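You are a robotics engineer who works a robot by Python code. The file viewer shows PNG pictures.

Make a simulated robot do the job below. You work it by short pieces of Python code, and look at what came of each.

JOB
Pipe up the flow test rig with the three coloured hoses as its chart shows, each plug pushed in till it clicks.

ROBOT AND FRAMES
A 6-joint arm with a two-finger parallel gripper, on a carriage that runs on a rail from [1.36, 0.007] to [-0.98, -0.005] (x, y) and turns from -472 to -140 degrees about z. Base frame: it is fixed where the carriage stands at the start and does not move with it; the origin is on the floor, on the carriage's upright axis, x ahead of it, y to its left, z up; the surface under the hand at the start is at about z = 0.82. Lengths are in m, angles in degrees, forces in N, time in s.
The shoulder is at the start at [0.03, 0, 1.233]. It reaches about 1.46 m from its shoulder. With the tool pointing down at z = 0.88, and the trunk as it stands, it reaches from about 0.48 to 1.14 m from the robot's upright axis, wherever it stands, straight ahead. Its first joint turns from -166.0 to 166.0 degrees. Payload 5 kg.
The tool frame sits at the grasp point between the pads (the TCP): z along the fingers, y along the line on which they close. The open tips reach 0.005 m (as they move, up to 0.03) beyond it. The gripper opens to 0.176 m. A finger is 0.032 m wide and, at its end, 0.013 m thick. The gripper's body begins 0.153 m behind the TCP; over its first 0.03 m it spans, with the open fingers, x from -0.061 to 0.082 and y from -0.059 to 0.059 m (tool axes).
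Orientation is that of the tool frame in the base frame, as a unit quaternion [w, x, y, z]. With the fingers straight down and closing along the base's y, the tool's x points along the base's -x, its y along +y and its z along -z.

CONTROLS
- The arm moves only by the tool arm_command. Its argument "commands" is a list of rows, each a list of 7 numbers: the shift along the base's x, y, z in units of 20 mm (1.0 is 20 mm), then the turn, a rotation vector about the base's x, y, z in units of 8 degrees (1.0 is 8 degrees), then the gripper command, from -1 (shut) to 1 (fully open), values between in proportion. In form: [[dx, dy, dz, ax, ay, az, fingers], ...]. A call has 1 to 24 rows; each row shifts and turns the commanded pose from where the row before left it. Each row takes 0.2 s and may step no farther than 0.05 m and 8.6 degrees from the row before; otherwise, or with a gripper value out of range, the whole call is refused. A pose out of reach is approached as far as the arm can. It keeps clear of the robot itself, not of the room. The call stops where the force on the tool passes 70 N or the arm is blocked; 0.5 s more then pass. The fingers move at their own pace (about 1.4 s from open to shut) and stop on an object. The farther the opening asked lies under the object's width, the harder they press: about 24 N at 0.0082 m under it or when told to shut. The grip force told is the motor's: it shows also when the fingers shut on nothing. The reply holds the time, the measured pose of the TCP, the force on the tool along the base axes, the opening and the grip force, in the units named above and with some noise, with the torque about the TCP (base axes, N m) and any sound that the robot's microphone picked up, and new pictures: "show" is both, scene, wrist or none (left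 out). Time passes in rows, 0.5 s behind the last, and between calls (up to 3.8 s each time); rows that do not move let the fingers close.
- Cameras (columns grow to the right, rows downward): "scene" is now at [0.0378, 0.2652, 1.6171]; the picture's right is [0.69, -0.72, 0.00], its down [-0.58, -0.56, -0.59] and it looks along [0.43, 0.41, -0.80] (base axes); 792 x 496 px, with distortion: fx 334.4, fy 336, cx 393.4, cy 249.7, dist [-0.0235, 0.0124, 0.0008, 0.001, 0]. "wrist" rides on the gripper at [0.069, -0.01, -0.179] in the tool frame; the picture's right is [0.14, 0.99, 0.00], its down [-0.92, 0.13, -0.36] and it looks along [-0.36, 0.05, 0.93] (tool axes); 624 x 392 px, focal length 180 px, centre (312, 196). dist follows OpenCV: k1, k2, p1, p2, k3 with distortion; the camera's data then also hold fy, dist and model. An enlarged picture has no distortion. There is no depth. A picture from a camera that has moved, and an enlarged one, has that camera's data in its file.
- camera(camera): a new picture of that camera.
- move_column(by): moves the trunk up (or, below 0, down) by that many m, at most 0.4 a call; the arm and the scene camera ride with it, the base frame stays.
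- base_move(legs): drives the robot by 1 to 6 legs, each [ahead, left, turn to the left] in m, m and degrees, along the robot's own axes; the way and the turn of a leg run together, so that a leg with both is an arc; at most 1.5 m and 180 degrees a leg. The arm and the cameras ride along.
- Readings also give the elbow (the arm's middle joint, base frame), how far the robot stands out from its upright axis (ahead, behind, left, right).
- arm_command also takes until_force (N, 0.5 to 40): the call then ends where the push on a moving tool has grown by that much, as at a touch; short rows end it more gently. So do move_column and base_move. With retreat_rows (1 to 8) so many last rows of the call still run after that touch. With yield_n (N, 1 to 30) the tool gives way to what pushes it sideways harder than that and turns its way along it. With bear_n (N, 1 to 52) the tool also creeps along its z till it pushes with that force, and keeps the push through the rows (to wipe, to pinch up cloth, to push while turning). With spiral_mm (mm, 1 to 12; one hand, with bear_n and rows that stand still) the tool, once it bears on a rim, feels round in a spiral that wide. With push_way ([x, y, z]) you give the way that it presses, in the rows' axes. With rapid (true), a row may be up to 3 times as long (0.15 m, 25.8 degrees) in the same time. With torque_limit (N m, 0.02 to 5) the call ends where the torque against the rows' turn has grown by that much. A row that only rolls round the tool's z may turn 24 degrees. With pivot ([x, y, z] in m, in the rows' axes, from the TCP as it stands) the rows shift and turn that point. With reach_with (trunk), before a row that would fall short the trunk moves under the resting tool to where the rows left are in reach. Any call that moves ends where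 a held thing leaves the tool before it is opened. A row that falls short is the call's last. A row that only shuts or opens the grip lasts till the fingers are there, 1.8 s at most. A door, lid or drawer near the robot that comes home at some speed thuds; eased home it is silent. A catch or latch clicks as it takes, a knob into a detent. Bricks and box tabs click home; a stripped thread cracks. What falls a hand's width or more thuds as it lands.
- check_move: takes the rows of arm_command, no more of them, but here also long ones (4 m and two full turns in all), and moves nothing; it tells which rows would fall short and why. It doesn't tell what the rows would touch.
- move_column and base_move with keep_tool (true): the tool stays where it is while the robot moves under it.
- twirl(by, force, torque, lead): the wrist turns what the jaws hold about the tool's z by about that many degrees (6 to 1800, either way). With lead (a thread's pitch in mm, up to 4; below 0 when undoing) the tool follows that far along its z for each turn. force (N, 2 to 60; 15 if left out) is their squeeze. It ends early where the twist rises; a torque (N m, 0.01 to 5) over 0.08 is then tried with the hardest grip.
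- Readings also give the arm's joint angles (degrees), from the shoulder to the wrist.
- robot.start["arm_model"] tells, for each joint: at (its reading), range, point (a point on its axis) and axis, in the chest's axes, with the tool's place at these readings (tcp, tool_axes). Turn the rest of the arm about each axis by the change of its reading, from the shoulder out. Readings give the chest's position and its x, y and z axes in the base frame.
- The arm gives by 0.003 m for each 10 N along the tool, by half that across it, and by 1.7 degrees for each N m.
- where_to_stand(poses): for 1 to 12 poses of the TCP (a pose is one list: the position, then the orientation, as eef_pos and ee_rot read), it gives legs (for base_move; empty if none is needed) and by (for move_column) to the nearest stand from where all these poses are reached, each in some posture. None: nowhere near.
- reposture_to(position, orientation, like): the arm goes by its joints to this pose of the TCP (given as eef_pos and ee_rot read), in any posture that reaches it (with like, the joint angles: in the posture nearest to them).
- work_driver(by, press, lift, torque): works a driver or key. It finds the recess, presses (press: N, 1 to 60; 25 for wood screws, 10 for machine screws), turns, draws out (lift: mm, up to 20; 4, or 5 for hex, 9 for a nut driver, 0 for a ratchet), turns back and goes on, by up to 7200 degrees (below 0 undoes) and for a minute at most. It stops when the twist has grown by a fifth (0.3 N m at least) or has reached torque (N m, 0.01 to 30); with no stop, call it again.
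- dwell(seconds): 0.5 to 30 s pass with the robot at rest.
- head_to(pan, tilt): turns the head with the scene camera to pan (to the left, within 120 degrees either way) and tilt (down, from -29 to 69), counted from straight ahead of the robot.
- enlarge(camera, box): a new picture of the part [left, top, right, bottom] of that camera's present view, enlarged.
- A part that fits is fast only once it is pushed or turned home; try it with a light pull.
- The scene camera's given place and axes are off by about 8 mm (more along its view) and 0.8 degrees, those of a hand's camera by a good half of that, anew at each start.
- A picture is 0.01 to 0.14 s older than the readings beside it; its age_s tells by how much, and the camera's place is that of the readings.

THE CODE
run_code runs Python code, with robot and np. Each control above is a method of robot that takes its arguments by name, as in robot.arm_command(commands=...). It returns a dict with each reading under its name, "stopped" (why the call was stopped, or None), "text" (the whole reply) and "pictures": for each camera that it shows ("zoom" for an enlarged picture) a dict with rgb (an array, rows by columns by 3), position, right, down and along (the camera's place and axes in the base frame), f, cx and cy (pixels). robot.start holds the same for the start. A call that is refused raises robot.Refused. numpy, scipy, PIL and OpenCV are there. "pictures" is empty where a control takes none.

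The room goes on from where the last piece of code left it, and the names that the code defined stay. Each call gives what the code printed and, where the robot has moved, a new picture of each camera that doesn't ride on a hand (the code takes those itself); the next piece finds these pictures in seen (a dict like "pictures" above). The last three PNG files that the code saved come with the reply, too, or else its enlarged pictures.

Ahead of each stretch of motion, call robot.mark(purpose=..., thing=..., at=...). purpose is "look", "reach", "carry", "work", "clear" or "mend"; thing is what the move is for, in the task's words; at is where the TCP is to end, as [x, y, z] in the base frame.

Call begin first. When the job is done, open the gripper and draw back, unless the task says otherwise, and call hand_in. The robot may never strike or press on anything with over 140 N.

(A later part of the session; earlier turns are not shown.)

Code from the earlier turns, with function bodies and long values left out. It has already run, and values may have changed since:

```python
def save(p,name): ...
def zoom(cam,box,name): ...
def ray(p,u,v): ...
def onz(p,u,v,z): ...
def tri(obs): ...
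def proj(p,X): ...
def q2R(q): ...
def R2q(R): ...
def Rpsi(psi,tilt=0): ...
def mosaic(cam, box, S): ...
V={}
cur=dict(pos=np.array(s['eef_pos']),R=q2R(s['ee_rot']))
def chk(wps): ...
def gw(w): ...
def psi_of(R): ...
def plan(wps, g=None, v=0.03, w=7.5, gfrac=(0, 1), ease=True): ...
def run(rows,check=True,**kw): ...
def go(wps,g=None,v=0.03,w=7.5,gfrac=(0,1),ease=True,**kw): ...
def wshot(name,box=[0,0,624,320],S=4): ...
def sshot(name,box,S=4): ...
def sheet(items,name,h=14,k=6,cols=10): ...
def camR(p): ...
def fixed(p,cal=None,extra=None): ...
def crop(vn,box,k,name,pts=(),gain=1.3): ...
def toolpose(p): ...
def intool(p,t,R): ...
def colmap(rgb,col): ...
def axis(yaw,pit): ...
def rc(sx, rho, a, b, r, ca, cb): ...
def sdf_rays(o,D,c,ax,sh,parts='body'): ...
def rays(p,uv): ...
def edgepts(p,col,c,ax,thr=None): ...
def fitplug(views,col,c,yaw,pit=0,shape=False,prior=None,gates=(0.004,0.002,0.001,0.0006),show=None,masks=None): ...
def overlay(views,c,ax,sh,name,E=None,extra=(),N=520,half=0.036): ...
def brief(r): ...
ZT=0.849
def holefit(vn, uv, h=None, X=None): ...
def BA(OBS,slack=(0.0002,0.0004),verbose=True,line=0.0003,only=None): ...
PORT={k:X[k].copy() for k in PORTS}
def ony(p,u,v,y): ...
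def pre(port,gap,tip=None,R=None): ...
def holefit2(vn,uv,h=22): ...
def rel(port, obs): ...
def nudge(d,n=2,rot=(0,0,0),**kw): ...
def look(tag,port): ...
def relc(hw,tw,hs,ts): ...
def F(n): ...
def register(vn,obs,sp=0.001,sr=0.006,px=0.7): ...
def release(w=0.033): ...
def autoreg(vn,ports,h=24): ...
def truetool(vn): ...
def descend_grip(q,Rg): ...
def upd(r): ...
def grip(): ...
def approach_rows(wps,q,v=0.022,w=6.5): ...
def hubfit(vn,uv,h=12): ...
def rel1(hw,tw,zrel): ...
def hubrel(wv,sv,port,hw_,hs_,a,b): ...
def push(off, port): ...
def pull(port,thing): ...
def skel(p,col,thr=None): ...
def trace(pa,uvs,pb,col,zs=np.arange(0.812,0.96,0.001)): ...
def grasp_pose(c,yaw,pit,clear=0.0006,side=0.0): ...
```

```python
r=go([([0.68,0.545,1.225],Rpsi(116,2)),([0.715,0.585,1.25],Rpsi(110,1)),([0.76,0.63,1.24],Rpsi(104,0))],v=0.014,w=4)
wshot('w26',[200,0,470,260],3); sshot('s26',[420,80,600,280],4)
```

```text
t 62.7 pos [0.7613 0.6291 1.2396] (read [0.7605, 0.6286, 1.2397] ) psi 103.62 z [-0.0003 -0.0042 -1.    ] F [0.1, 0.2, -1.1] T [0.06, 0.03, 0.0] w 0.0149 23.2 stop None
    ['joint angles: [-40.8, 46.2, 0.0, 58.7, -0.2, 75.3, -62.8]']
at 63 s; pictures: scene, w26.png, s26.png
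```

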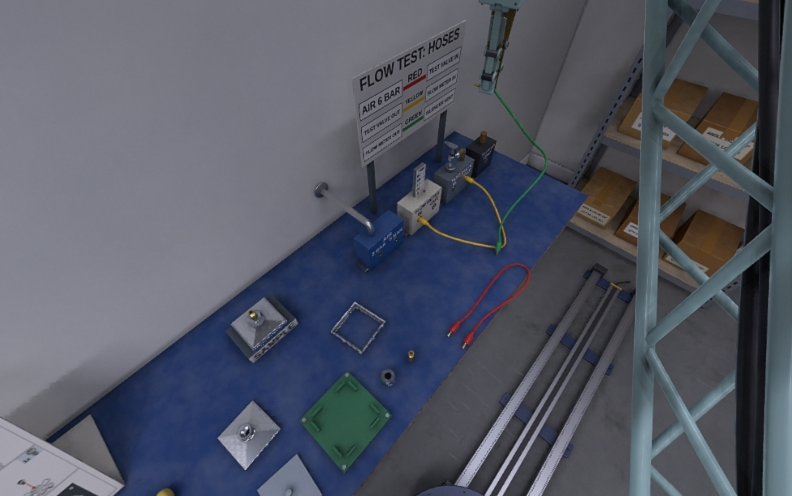

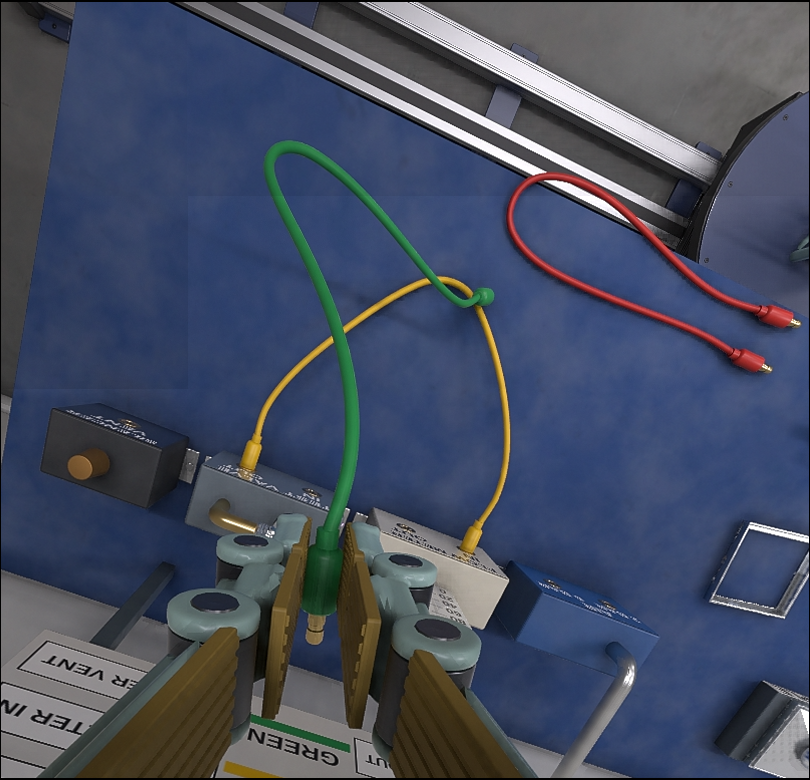

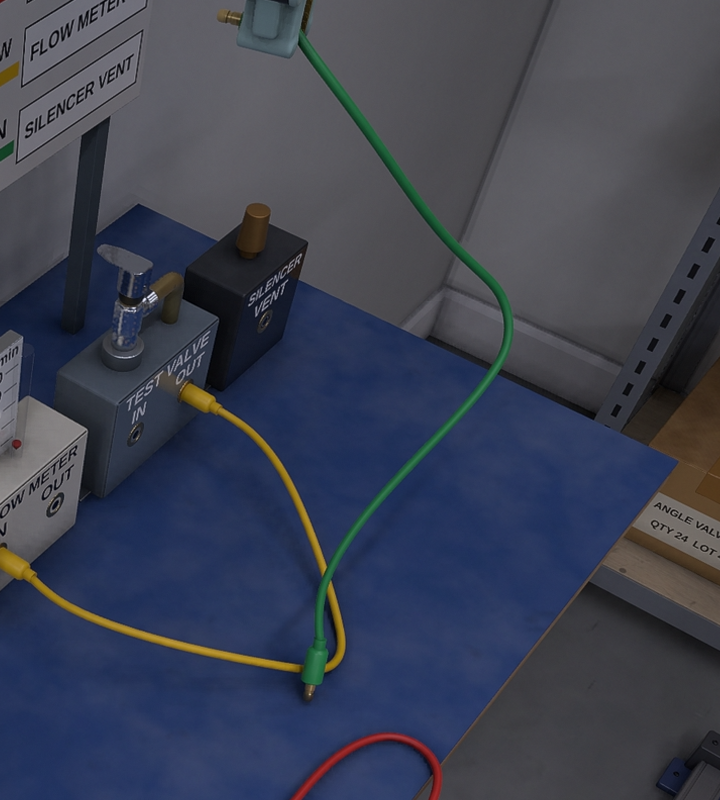

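```python
print(tri([(F('w26'),489,296),(F('s26'),309,697)]),tri([(F('w26'),481,298),(F('s26'),319,640)]))
trace(F('s26'),[(350,105),(430,220),(503,300),(480,392),(400,477),(335,560),(320,615)],F('w26'),'g',np.arange(0.812,1.25,0.001))
trace(F('s26'),[(200,650),(280,665),(338,660),(335,610),(300,515)],F('w26'),'y')
sshot('s27',[470,215,536,270],6); wshot('w27',[320,70,400,120],6)
```

```text
(array([0.6667, 0.4375, 0.816 ]), [np.float64(0.001248659160866605), np.float64(0.0012486591608666074)]) (array([0.6814, 0.4505, 0.8591]), [np.float64(0.0008489020279319935), np.float64(0.000848902027931977)])
(350, 105) [0.7717 0.5762 1.182 ] 1.1
(430, 220) [0.7653 0.505  1.139 ] 0.2
(503, 300) [0.8329 0.4643 1.063 ] 0.5
(480, 392) [0.8201 0.4511 1.001 ] 0.7
(400, 477) [0.7598 0.463  0.957 ] 0.1
(335, 560) [0.6982 0.4661 0.92  ] 0.1
(320, 615) [0.693  0.4607 0.869 ] 1.0
(200, 650) [0.623  0.5124 0.85  ] 0.6
(280, 665) [0.6613 0.4656 0.836 ] 0.1
(338, 660) [0.7052 0.4398 0.822 ] 0.5
(335, 610) [0.7527 0.4694 0.814 ] 0.2
(300, 515) [0.8019 0.5377 0.834 ] 0.3
at 63 s; pictures: s27.png, w27.png
```

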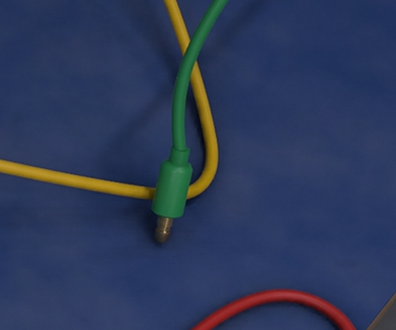

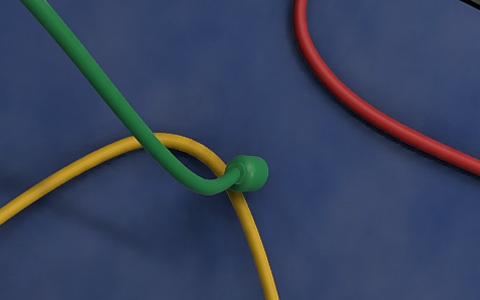

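```python
r=go([([0.762,0.638,1.282],Rpsi(101,0))],v=0.008,w=3)
wshot('w28',[200,0,470,260],3); sshot('s28',[420,80,600,280],4)
```

```text
t 64.4 pos [0.7624 0.6385 1.2814] (read [0.7619, 0.6379, 1.2815] ) psi 101.30 z [-0.0024 -0.0013 -1.    ] F [0.6, 0.6, -0.2] T [0.03, 0.01, 0.0] w 0.0149 23.7 stop None
    ['joint angles: [-41.1, 46.3, 0.0, 53.2, 0.0, 80.6, -60.2]']
at 66 s; pictures: scene, w28.png, s28.png
```

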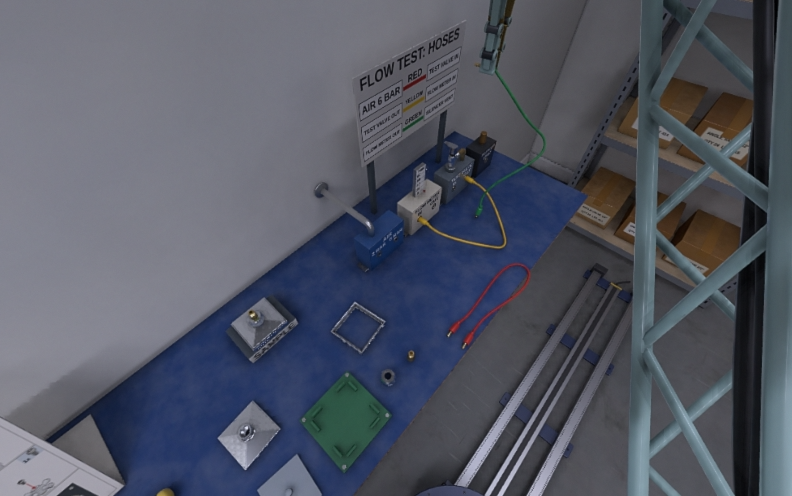

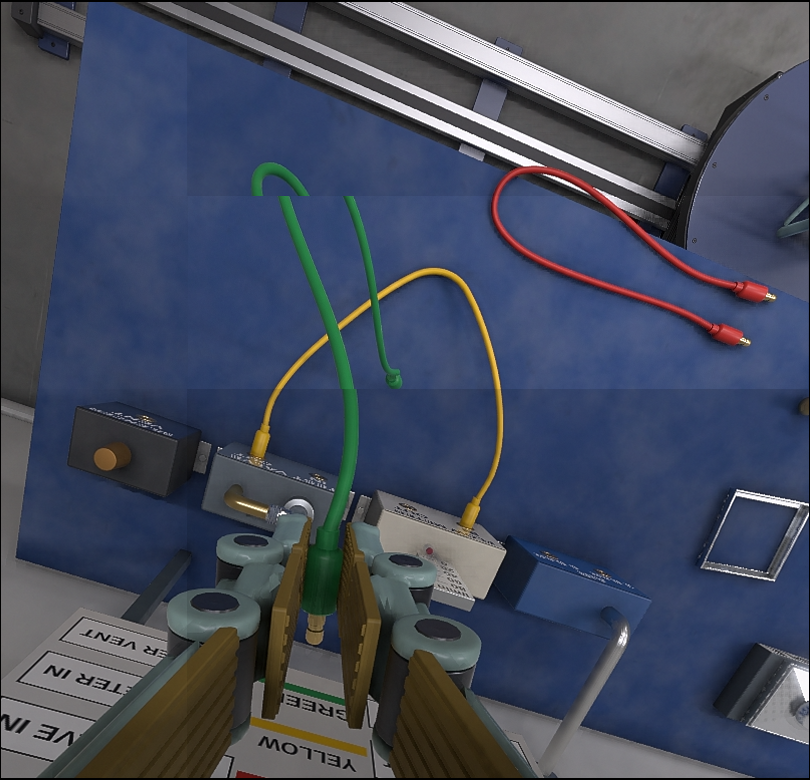

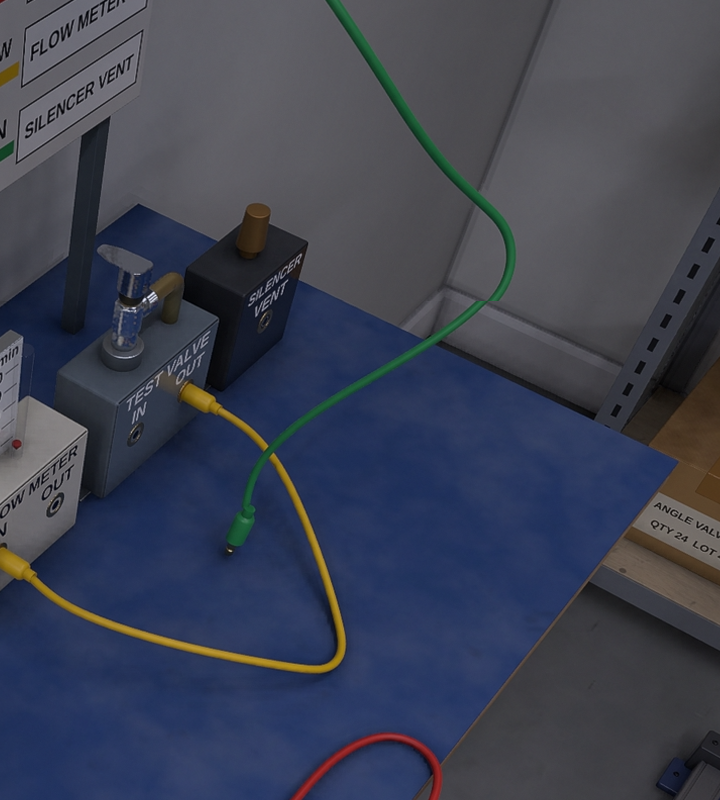

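```python
wshot('w29',[280,90,384,155],6); sshot('s29',[440,180,572,263],6)
r=go([([0.766,0.637,1.22],Rpsi(101,0)),([0.785,0.628,1.12],Rpsi(99,0)),([0.815,0.62,1.03],Rpsi(96,0))],v=0.02,w=3)
wshot('w30',[130,0,520,260],3); sshot('s30',[420,120,600,280],4)
```

```text
t 74.2 pos [0.816  0.6187 1.0312] (read [0.8154, 0.6181, 1.0313] ) psi 95.64 z [ 0.0023  0.0027 -1.    ] F [-0.2, 0.4, -1.0] T [0.05, -0.06, -0.04] w 0.0146 23.9 stop None
    ['joint angles: [-38.3, 56.6, 0.0, 62.5, 0.0, 60.8, -57.3]']
at 76 s; pictures: scene, s29.png, w30.png, s30.png
```

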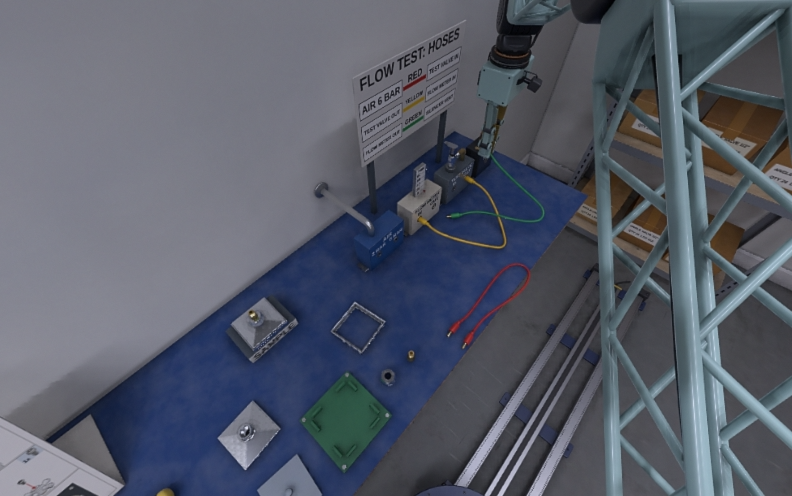

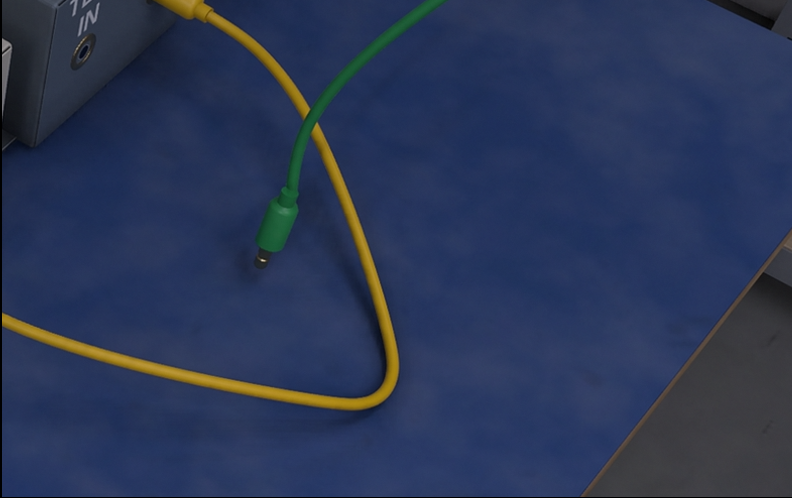

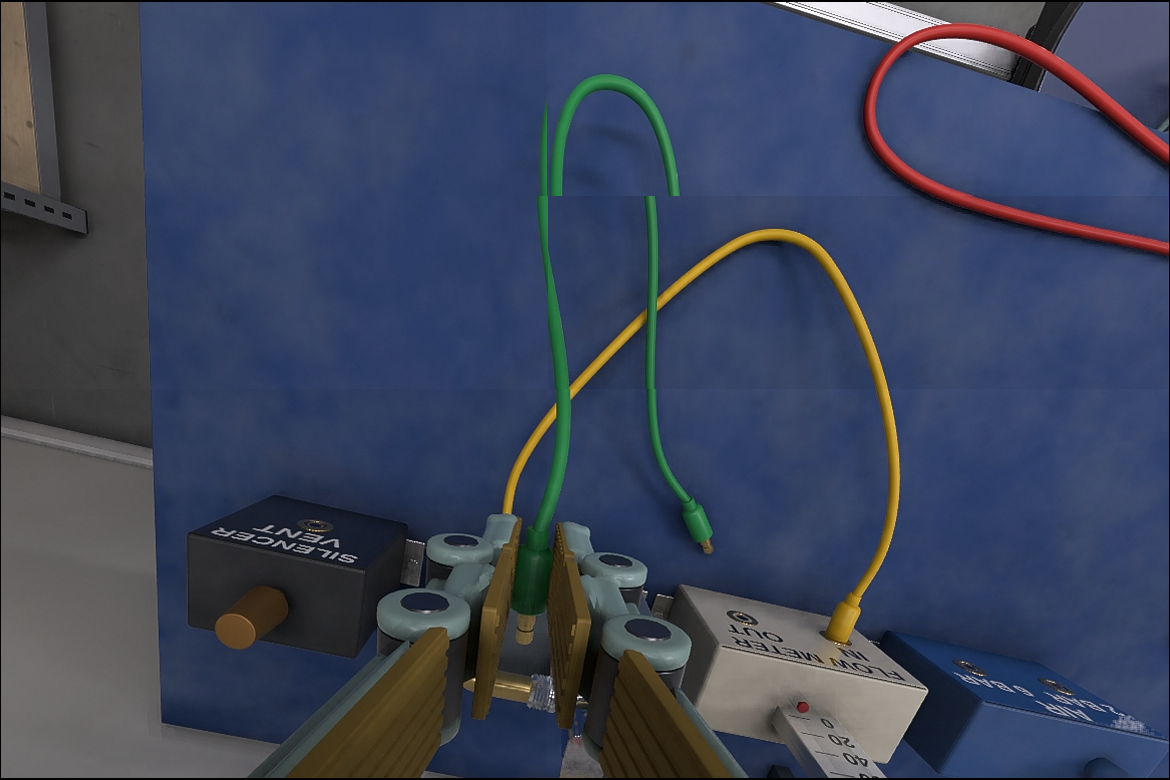

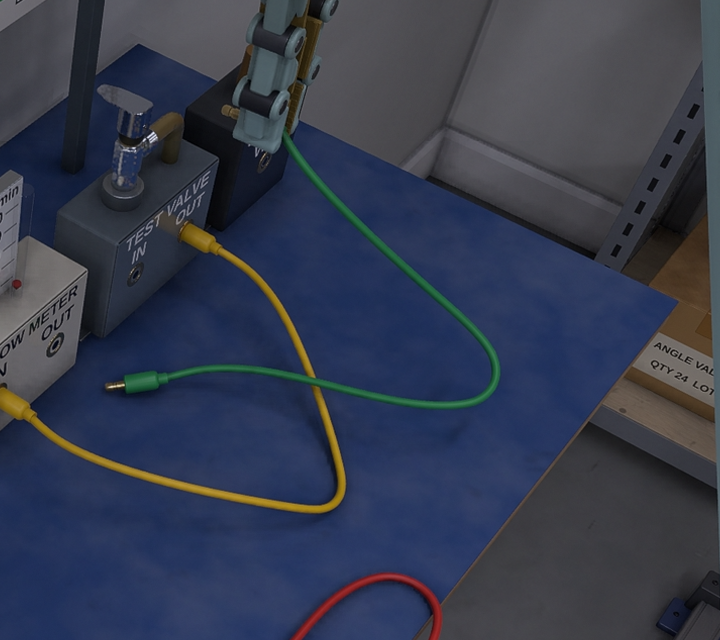

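```python
r=robot.base_move(legs=[[0.08,0,0]]); upd(r); brief(r); print(r['robot x, y, heading'])
wshot('w31',[130,60,520,260],4); sshot('s31',[380,130,580,300],4)
```

```text
t 76.9 pos [0.8933 0.6217 1.0315] (read [0.8929, 0.6215, 1.0312] ) psi 95.63 z [ 0.0038  0.     -1.    ] F [0.6, -1.0, -0.8] T [-0.01, -0.03, -0.02] w 0.0146 23.4 stop None
    ['joint angles: [-38.3, 56.5, 0.0, 62.6, -0.1, 60.7, -57.2]']
[0.0805, -0.0017, 0.0]
at 77 s; pictures: scene, w31.png, s31.png
```

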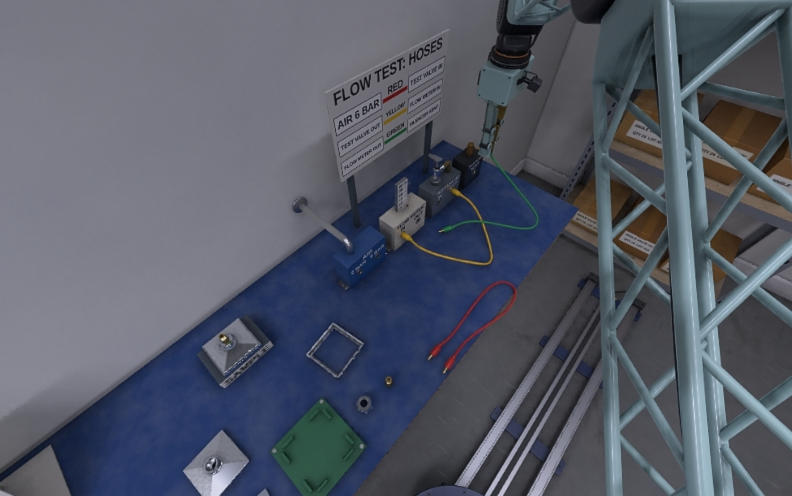

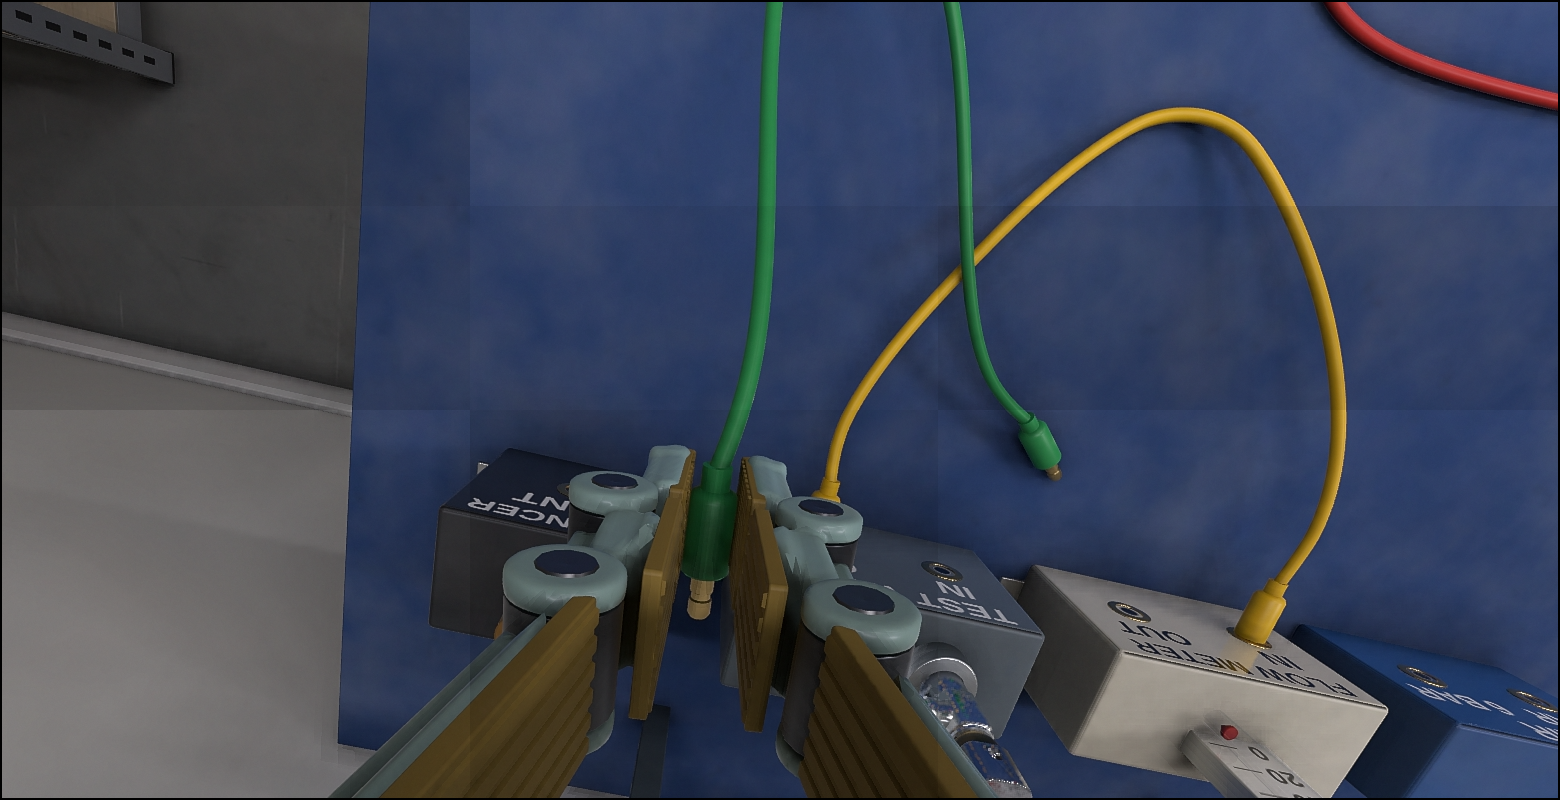

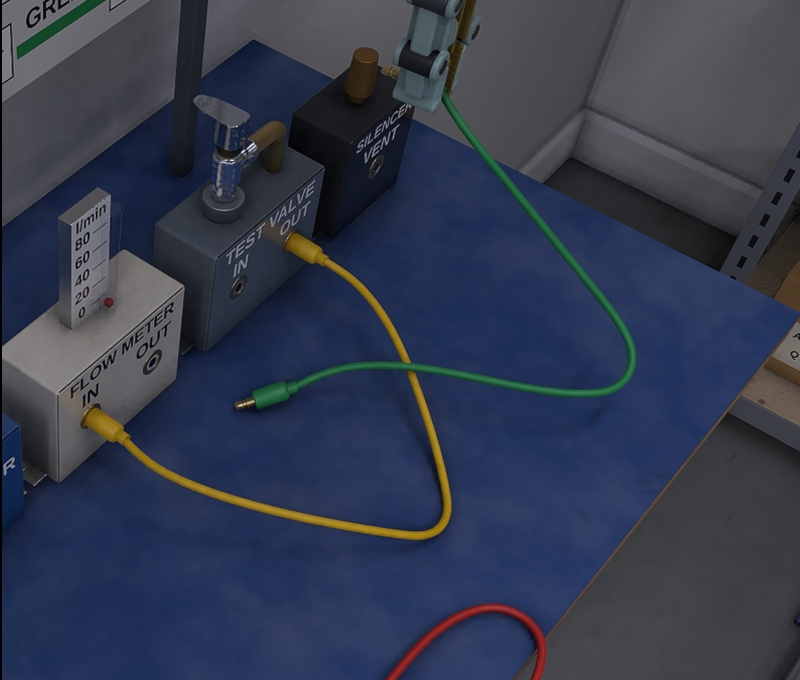

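```python
ob=[('w31','vin',holefit('w31',(942,571),16)),('w31','fout',holefit('w31',(1128,611),16)),('w31','6bar',holefit('w31',(1418,676),16)),
    ('s31','sil',holefit('s31',(376,168),8)),('s31','vin',holefit('s31',(238,288),8)),('s31','fout',holefit('s31',(152,362),8))]
for vn,k,uv in ob: print(vn,k,np.round(uv,1),np.round(proj(F(vn),PORT[k])-uv,1), (onz(F(vn),*uv,PORT[k][2])-PORT[k])*1e3)
t,R=toolpose(V['w24']); x,e=tri([(F('w24'),614.3,635.5),(F('s24'),327,114.5)]); print('dome in tool',R.T@(x-t),e)
```

```text
w31 vin [941.4 570. ] [-1.2  5.5] [ 0.4501 -3.1108  0.    ]
w31 fout [1128.6  611. ] [-2.4  5.4] [ 0.1502 -3.2636  0.    ]
w31 6bar [1421.6  675.2] [-3.2  5.4] [ 0.296  -3.5147  0.    ]
s31 sil [375.7 166.1] [-0.4 -0.5] [-0.3469 -0.6657  0.    ]
s31 vin [237.9 286.8] [-0.1 -0.8] [-0.6246 -0.5766  0.    ]
s31 fout [152.1 361.8] [ 0.3 -0.9] [-0.8586 -0.4727  0.    ]
dome in tool [-0.0308  0.0006  0.025 ] [np.float64(0.0012354229466484228), np.float64(0.0012354229466485104)]
at 77 s; pictures: none, as the robot has not moved
```

```python
TIP=np.array([-0.0377,0.0004,0.0272])
q=pre('sil',0.008); print(q)
r=run(approach_rows([([0.935,0.618,0.94],Rpsi(92))],q))
look('32','sil'); sshot('s32b',[380,130,580,300],4)
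```

```text
[0.9524 0.6319 0.8913]
t 79.7 pos [0.9532 0.632  0.8909] (read [0.9528, 0.6314, 0.8907] ) psi 90.50 z [ 0.0007 -0.0022 -1.    ] F [0.6, 1.0, -0.6] T [-0.03, 0.0, 0.0] w 0.0146 23.6 stop None
    ['joint angles: [-36.7, 69.4, 0.0, 50.6, -0.1, 60.1, -53.7]']
crop ('w32', 's32', 311, 242, 'sil')
at 80 s; pictures: scene, s32.png, a.png, s32b.png
```

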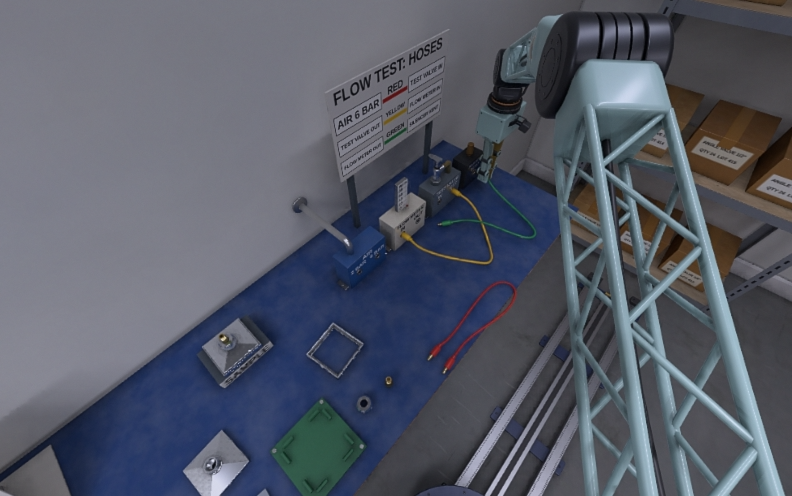

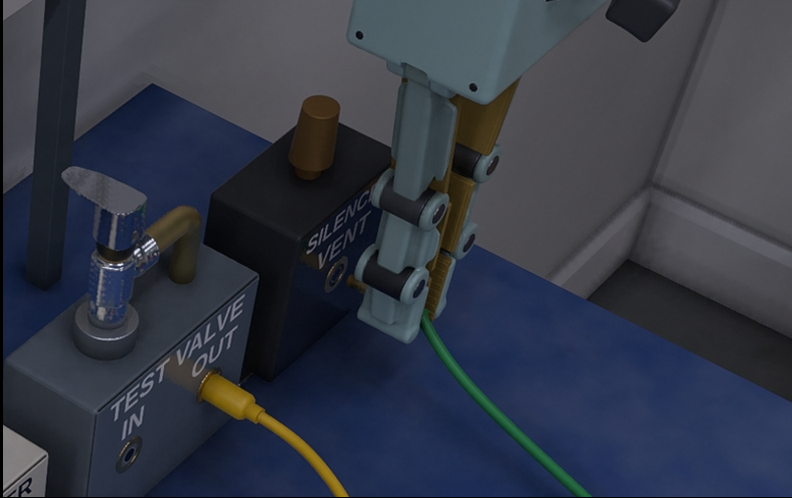

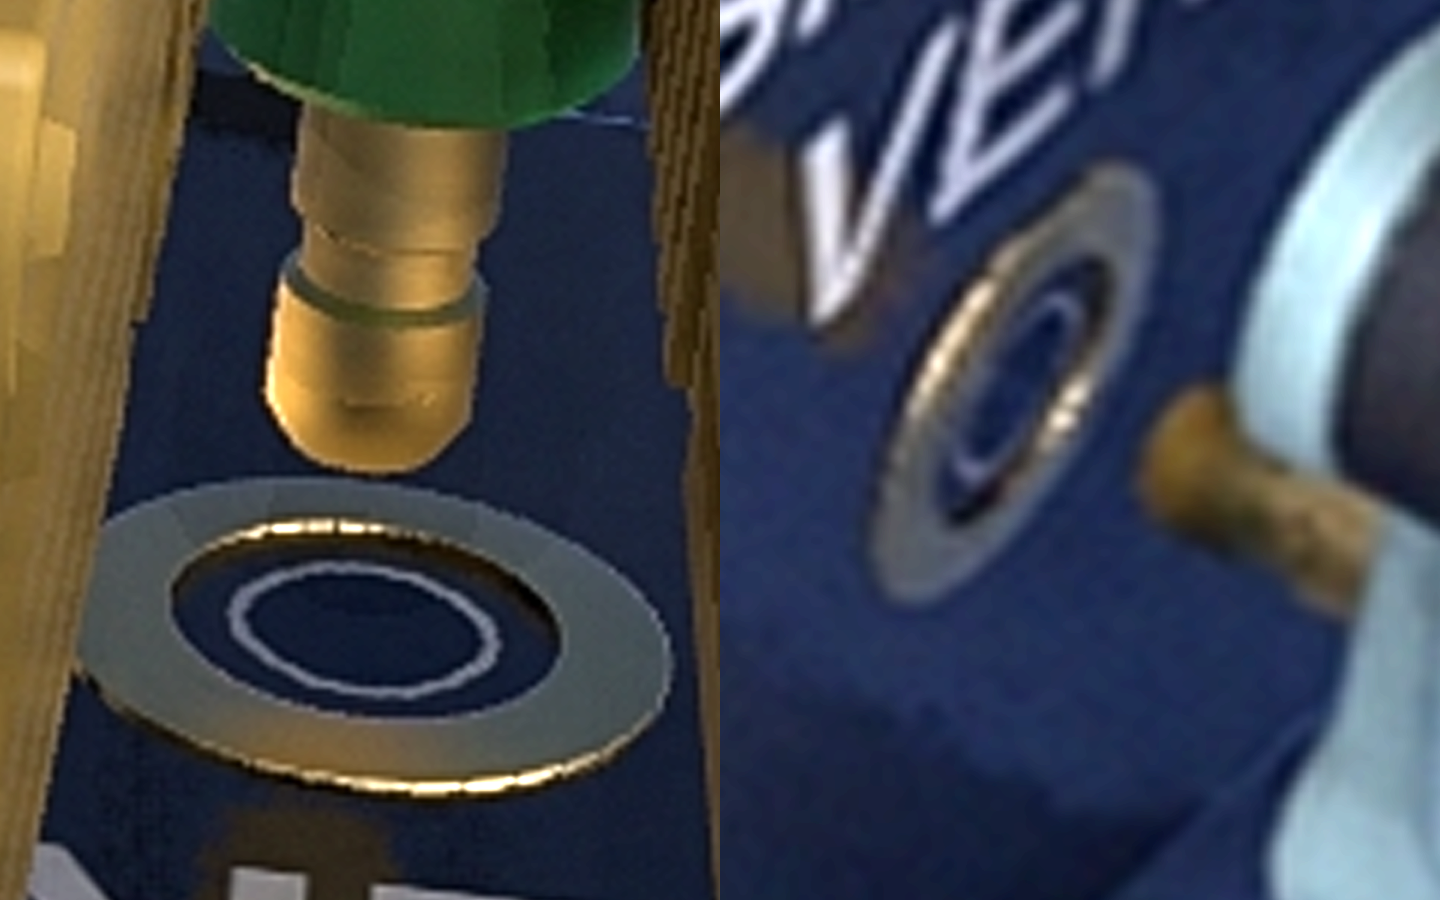

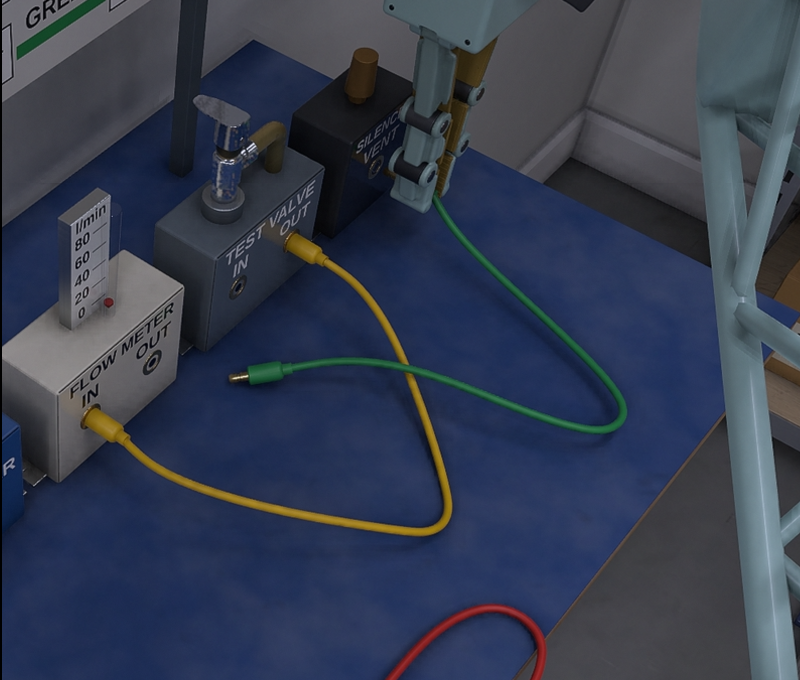

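```python
d=relc((364,630),(372,377),(1016,388),(1208,456))
if abs(d[0])<2.5 and abs(d[2])<2.5:
    robot.mark(purpose='work',thing='push green plug into SILENCER VENT',at=[0.952,0.656,0.891])
    r,ok=push(d,'sil'); print(ok)
    look('33','sil')
```

```text
dome centre - socket, mm [  1.0326 -10.1312   0.7221] [0.24 0.24]
t 81.7 pos [0.9525 0.6454 0.8909] (read [0.9525, 0.6456, 0.8911] ) psi 90.64 z [-0.0017 -0.0048 -1.    ] F [-1.5, -4.5, 1.0] T [-0.06, 0.02, -0.01] w 0.0146 23.6 stop None
    ['joint angles: [-37.4, 70.4, 0.0, 48.1, -0.2, 61.7, -53.0]']
depth 6.451905237611476
t 84.4 pos [0.9514 0.6559 0.8898] (read [0.9511, 0.6562, 0.8895] ) psi 90.33 z [ 0.0002 -0.0094 -1.    ] F [5.7, -2.4, -0.9] T [-0.16, -0.07, -0.11] w 0.0146 23.7 stop stopped in row 10: the force on the tool changed by as much as was asked; the commanded pose now lies on the row's line, as far along as the tool got
    ['joint angles: [-37.9, 71.2, 0.0, 46.1, -0.5, 62.9, -52.1]', 'heard: snap', "stopped in row 10: the force on the tool changed by as much as was asked; the commanded pose now lies on the row's line, as far along as the tool got"]
depth 17.001294958302893
True
crop ('w33', 's33', 313, 242, 'sil')
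at 84 s; pictures: scene, w33.png, s33.png, a.png
```

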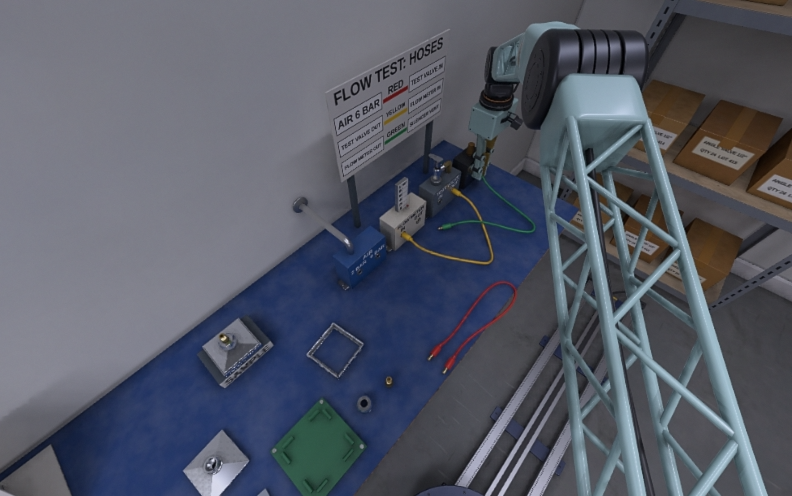

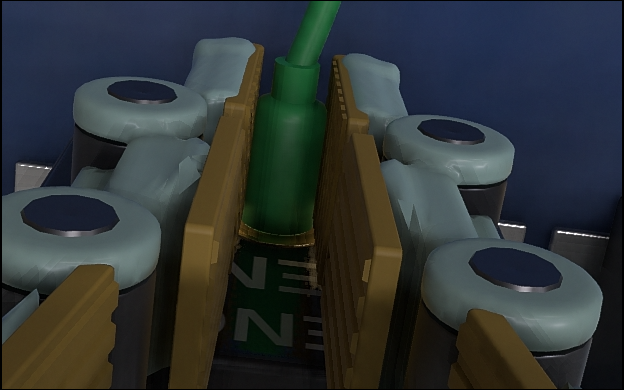

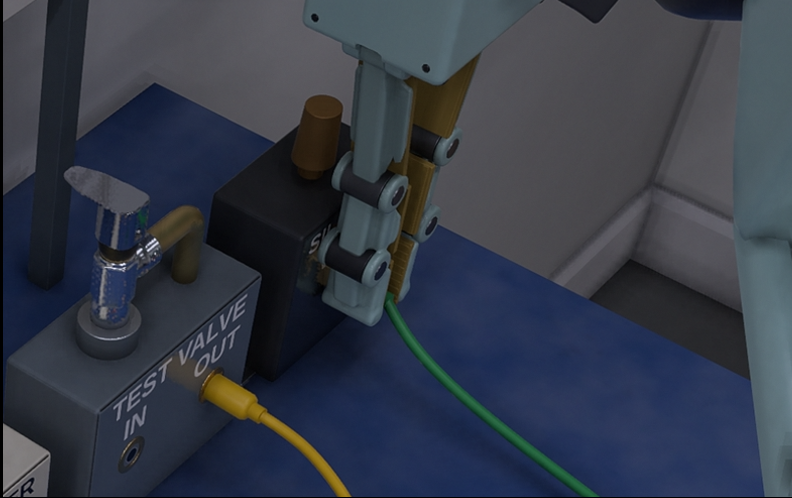

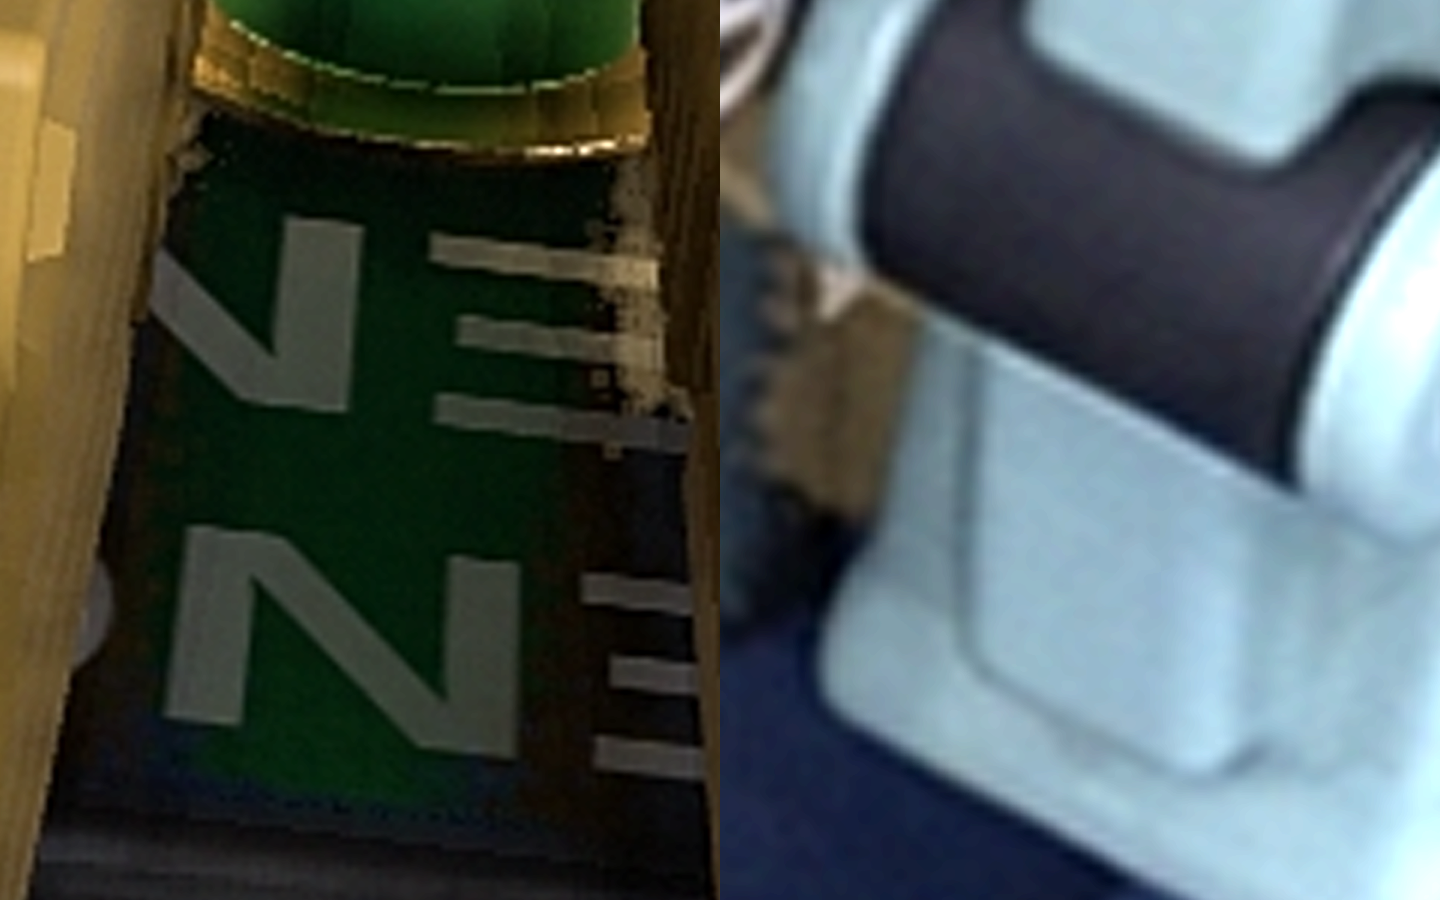

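```python
r=pull('sil','light pull on green plug in SILENCER VENT')
wshot('w34',[312,60,624,260],4); sshot('s34',[400,170,532,253],6)
```

```text
t 85.7 pos [0.9517 0.6564 0.8896] (read [0.951, 0.656, 0.8893] ) psi 90.27 z [ 0.0032 -0.0042 -1.    ] F [4.7, 5.7, -3.4] T [-0.03, -0.1, -0.17] w 0.0146 23.5 stop None
    ['mean force: [4.62, 5.54, -3.67]', 'joint angles: [-37.8, 71.0, 0.0, 46.6, -0.2, 62.3, -52.3]']
at 86 s; pictures: scene, w34.png, s34.png
```

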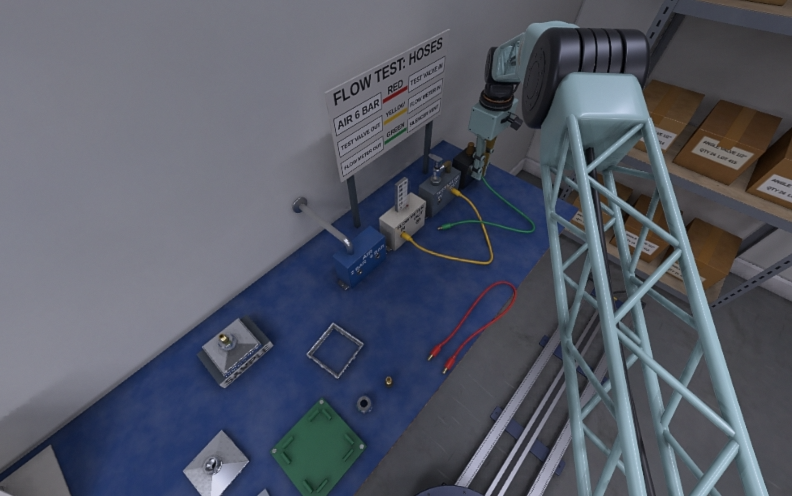

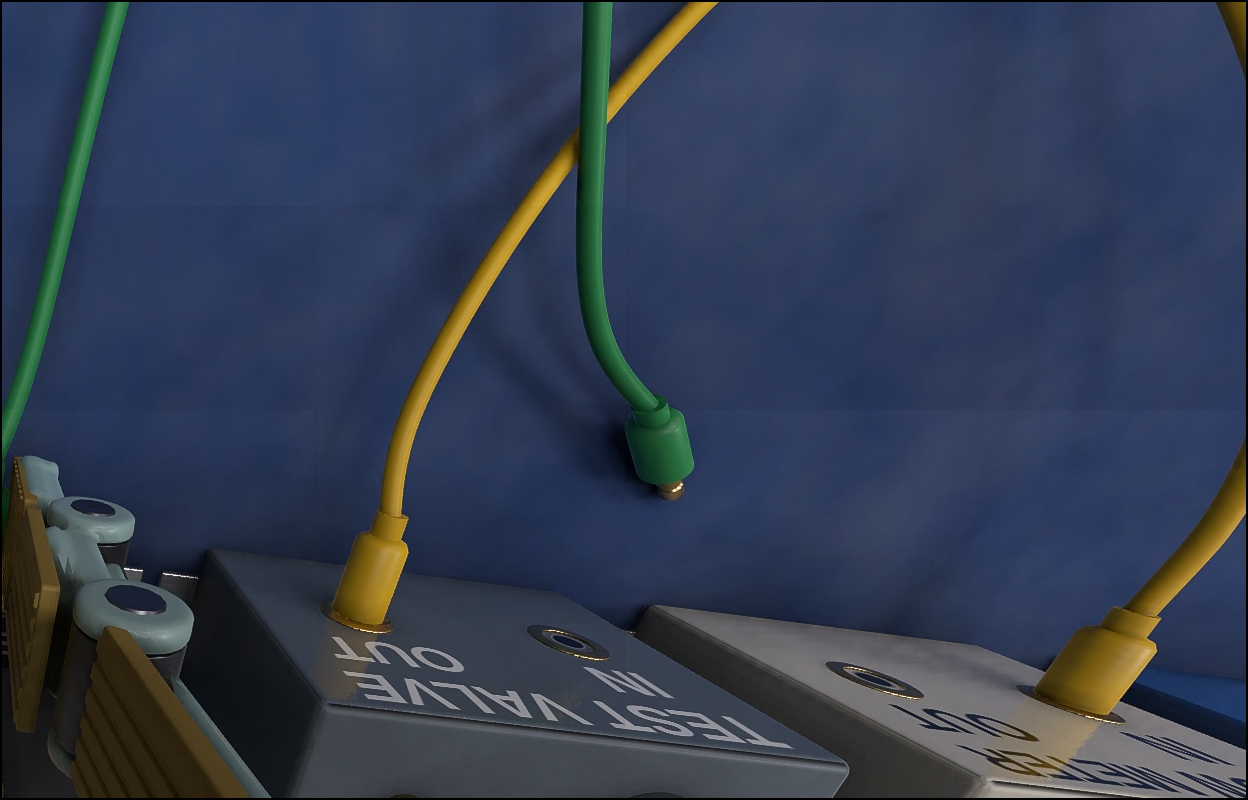

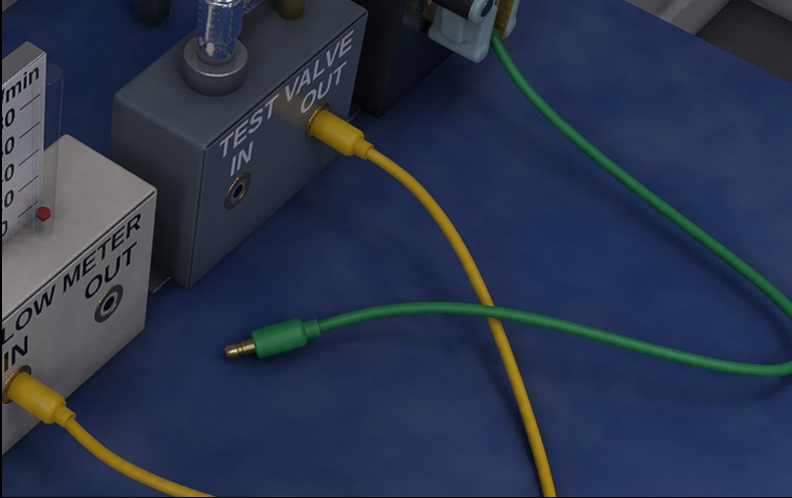

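```python
register('w34',[(PORT[k],holefit('w34',uv,h)) for k,uv,h in (('vin',(568,642),24),('fout',(874,680),28))])
register('s34',[(PORT[k],holefit('s34',uv,h)) for k,uv,h in (('vin',(237,191),10),('fout',(109,304),10))],sp=0.001,sr=0.001)
c=onz(F('s34'),256,344,0.8215); print(c)
og=fitplug([F('s34'),F('w34')],'g',c,135,-12,show='a.png')
```

```text
w34 shift mm [0.55 0.57 0.15] deg [-0.2  -0.23  0.02] res [ 0.3  0.2 -0.2 -0.1]
s34 shift mm [ 0.01 -0.38  0.05] deg [ 0.02 -0.   -0.01] res [-0.4 -0.   0.3 -0.1]
[0.7158 0.6224 0.8215]
c [0.7149 0.6232 0.8212] yaw 139.7 pit -16.0 n [196, 101] rms mm 0.154 bias [-0.2217 -0.3006]
at 86 s; pictures: a.png
```

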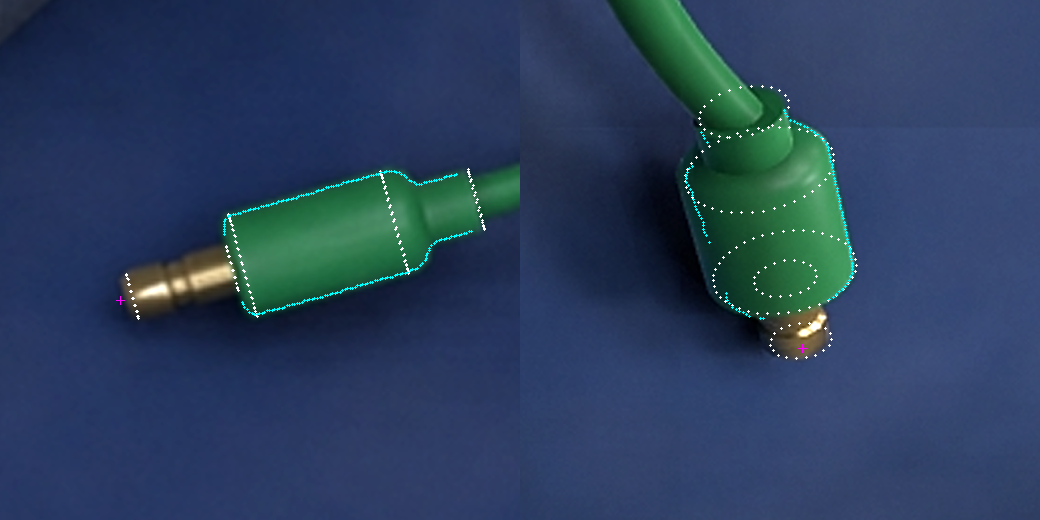

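```python
def grasp_upright(c,yaw,back=0.0225):
    R=Rpsi(yaw); q=c-R@np.array([-back,0.0004,0]); q[2]=ZT+0.0006; return q,R
q,Rg=grasp_upright(og[0],og[1]); print(q)
robot.mark(purpose='clear',thing='green plug in SILENCER VENT',at=[0.947,0.638,0.925])
r=run(release(0.029),check=False)
cur['pos']=cur['pos']+[0,-0.003,0]
robot.mark(purpose='reach',thing='green hose, second plug',at=[float(x) for x in q])
up=q+[0,0,0.048]
r=go([([0.946,0.636,0.925],Rpsi(91)),([0.84,0.612,0.942],Rpsi(114)),(up,Rg)],v=0.026,w=7)
wshot('w35',[100,60,524,320],4); sshot('s35',[390,150,522,270],6)
```

```text
[0.7323 0.6089 0.8496]
t 86.9 pos [0.9517 0.6564 0.8897] (read [0.9511, 0.656, 0.8894] ) psi 90.25 z [ 0.0031 -0.0044 -1.    ] F [0.2, -0.5, -0.7] T [0.02, 0.02, 0.03] w 0.0296 0.0 stop None
    ['mean force: [-0.15, 0.35, -0.2]', 'joint angles: [-37.9, 71.1, 0.0, 46.4, -0.2, 62.5, -52.2]']
t 89.8 pos [0.7304 0.6074 0.8984] (read [0.7298, 0.6065, 0.8992] ) psi 139.95 z [ 0.0013  0.0031 -1.    ] F [-0.2, -1.1, -0.4] T [0.11, -0.11, 0.04] w 0.0291 0.1 stop None
    ['joint angles: [-44.2, 53.7, 0.0, 89.5, 0.1, 36.7, -95.7]']
at 90 s; pictures: scene, w35.png, s35.png
```

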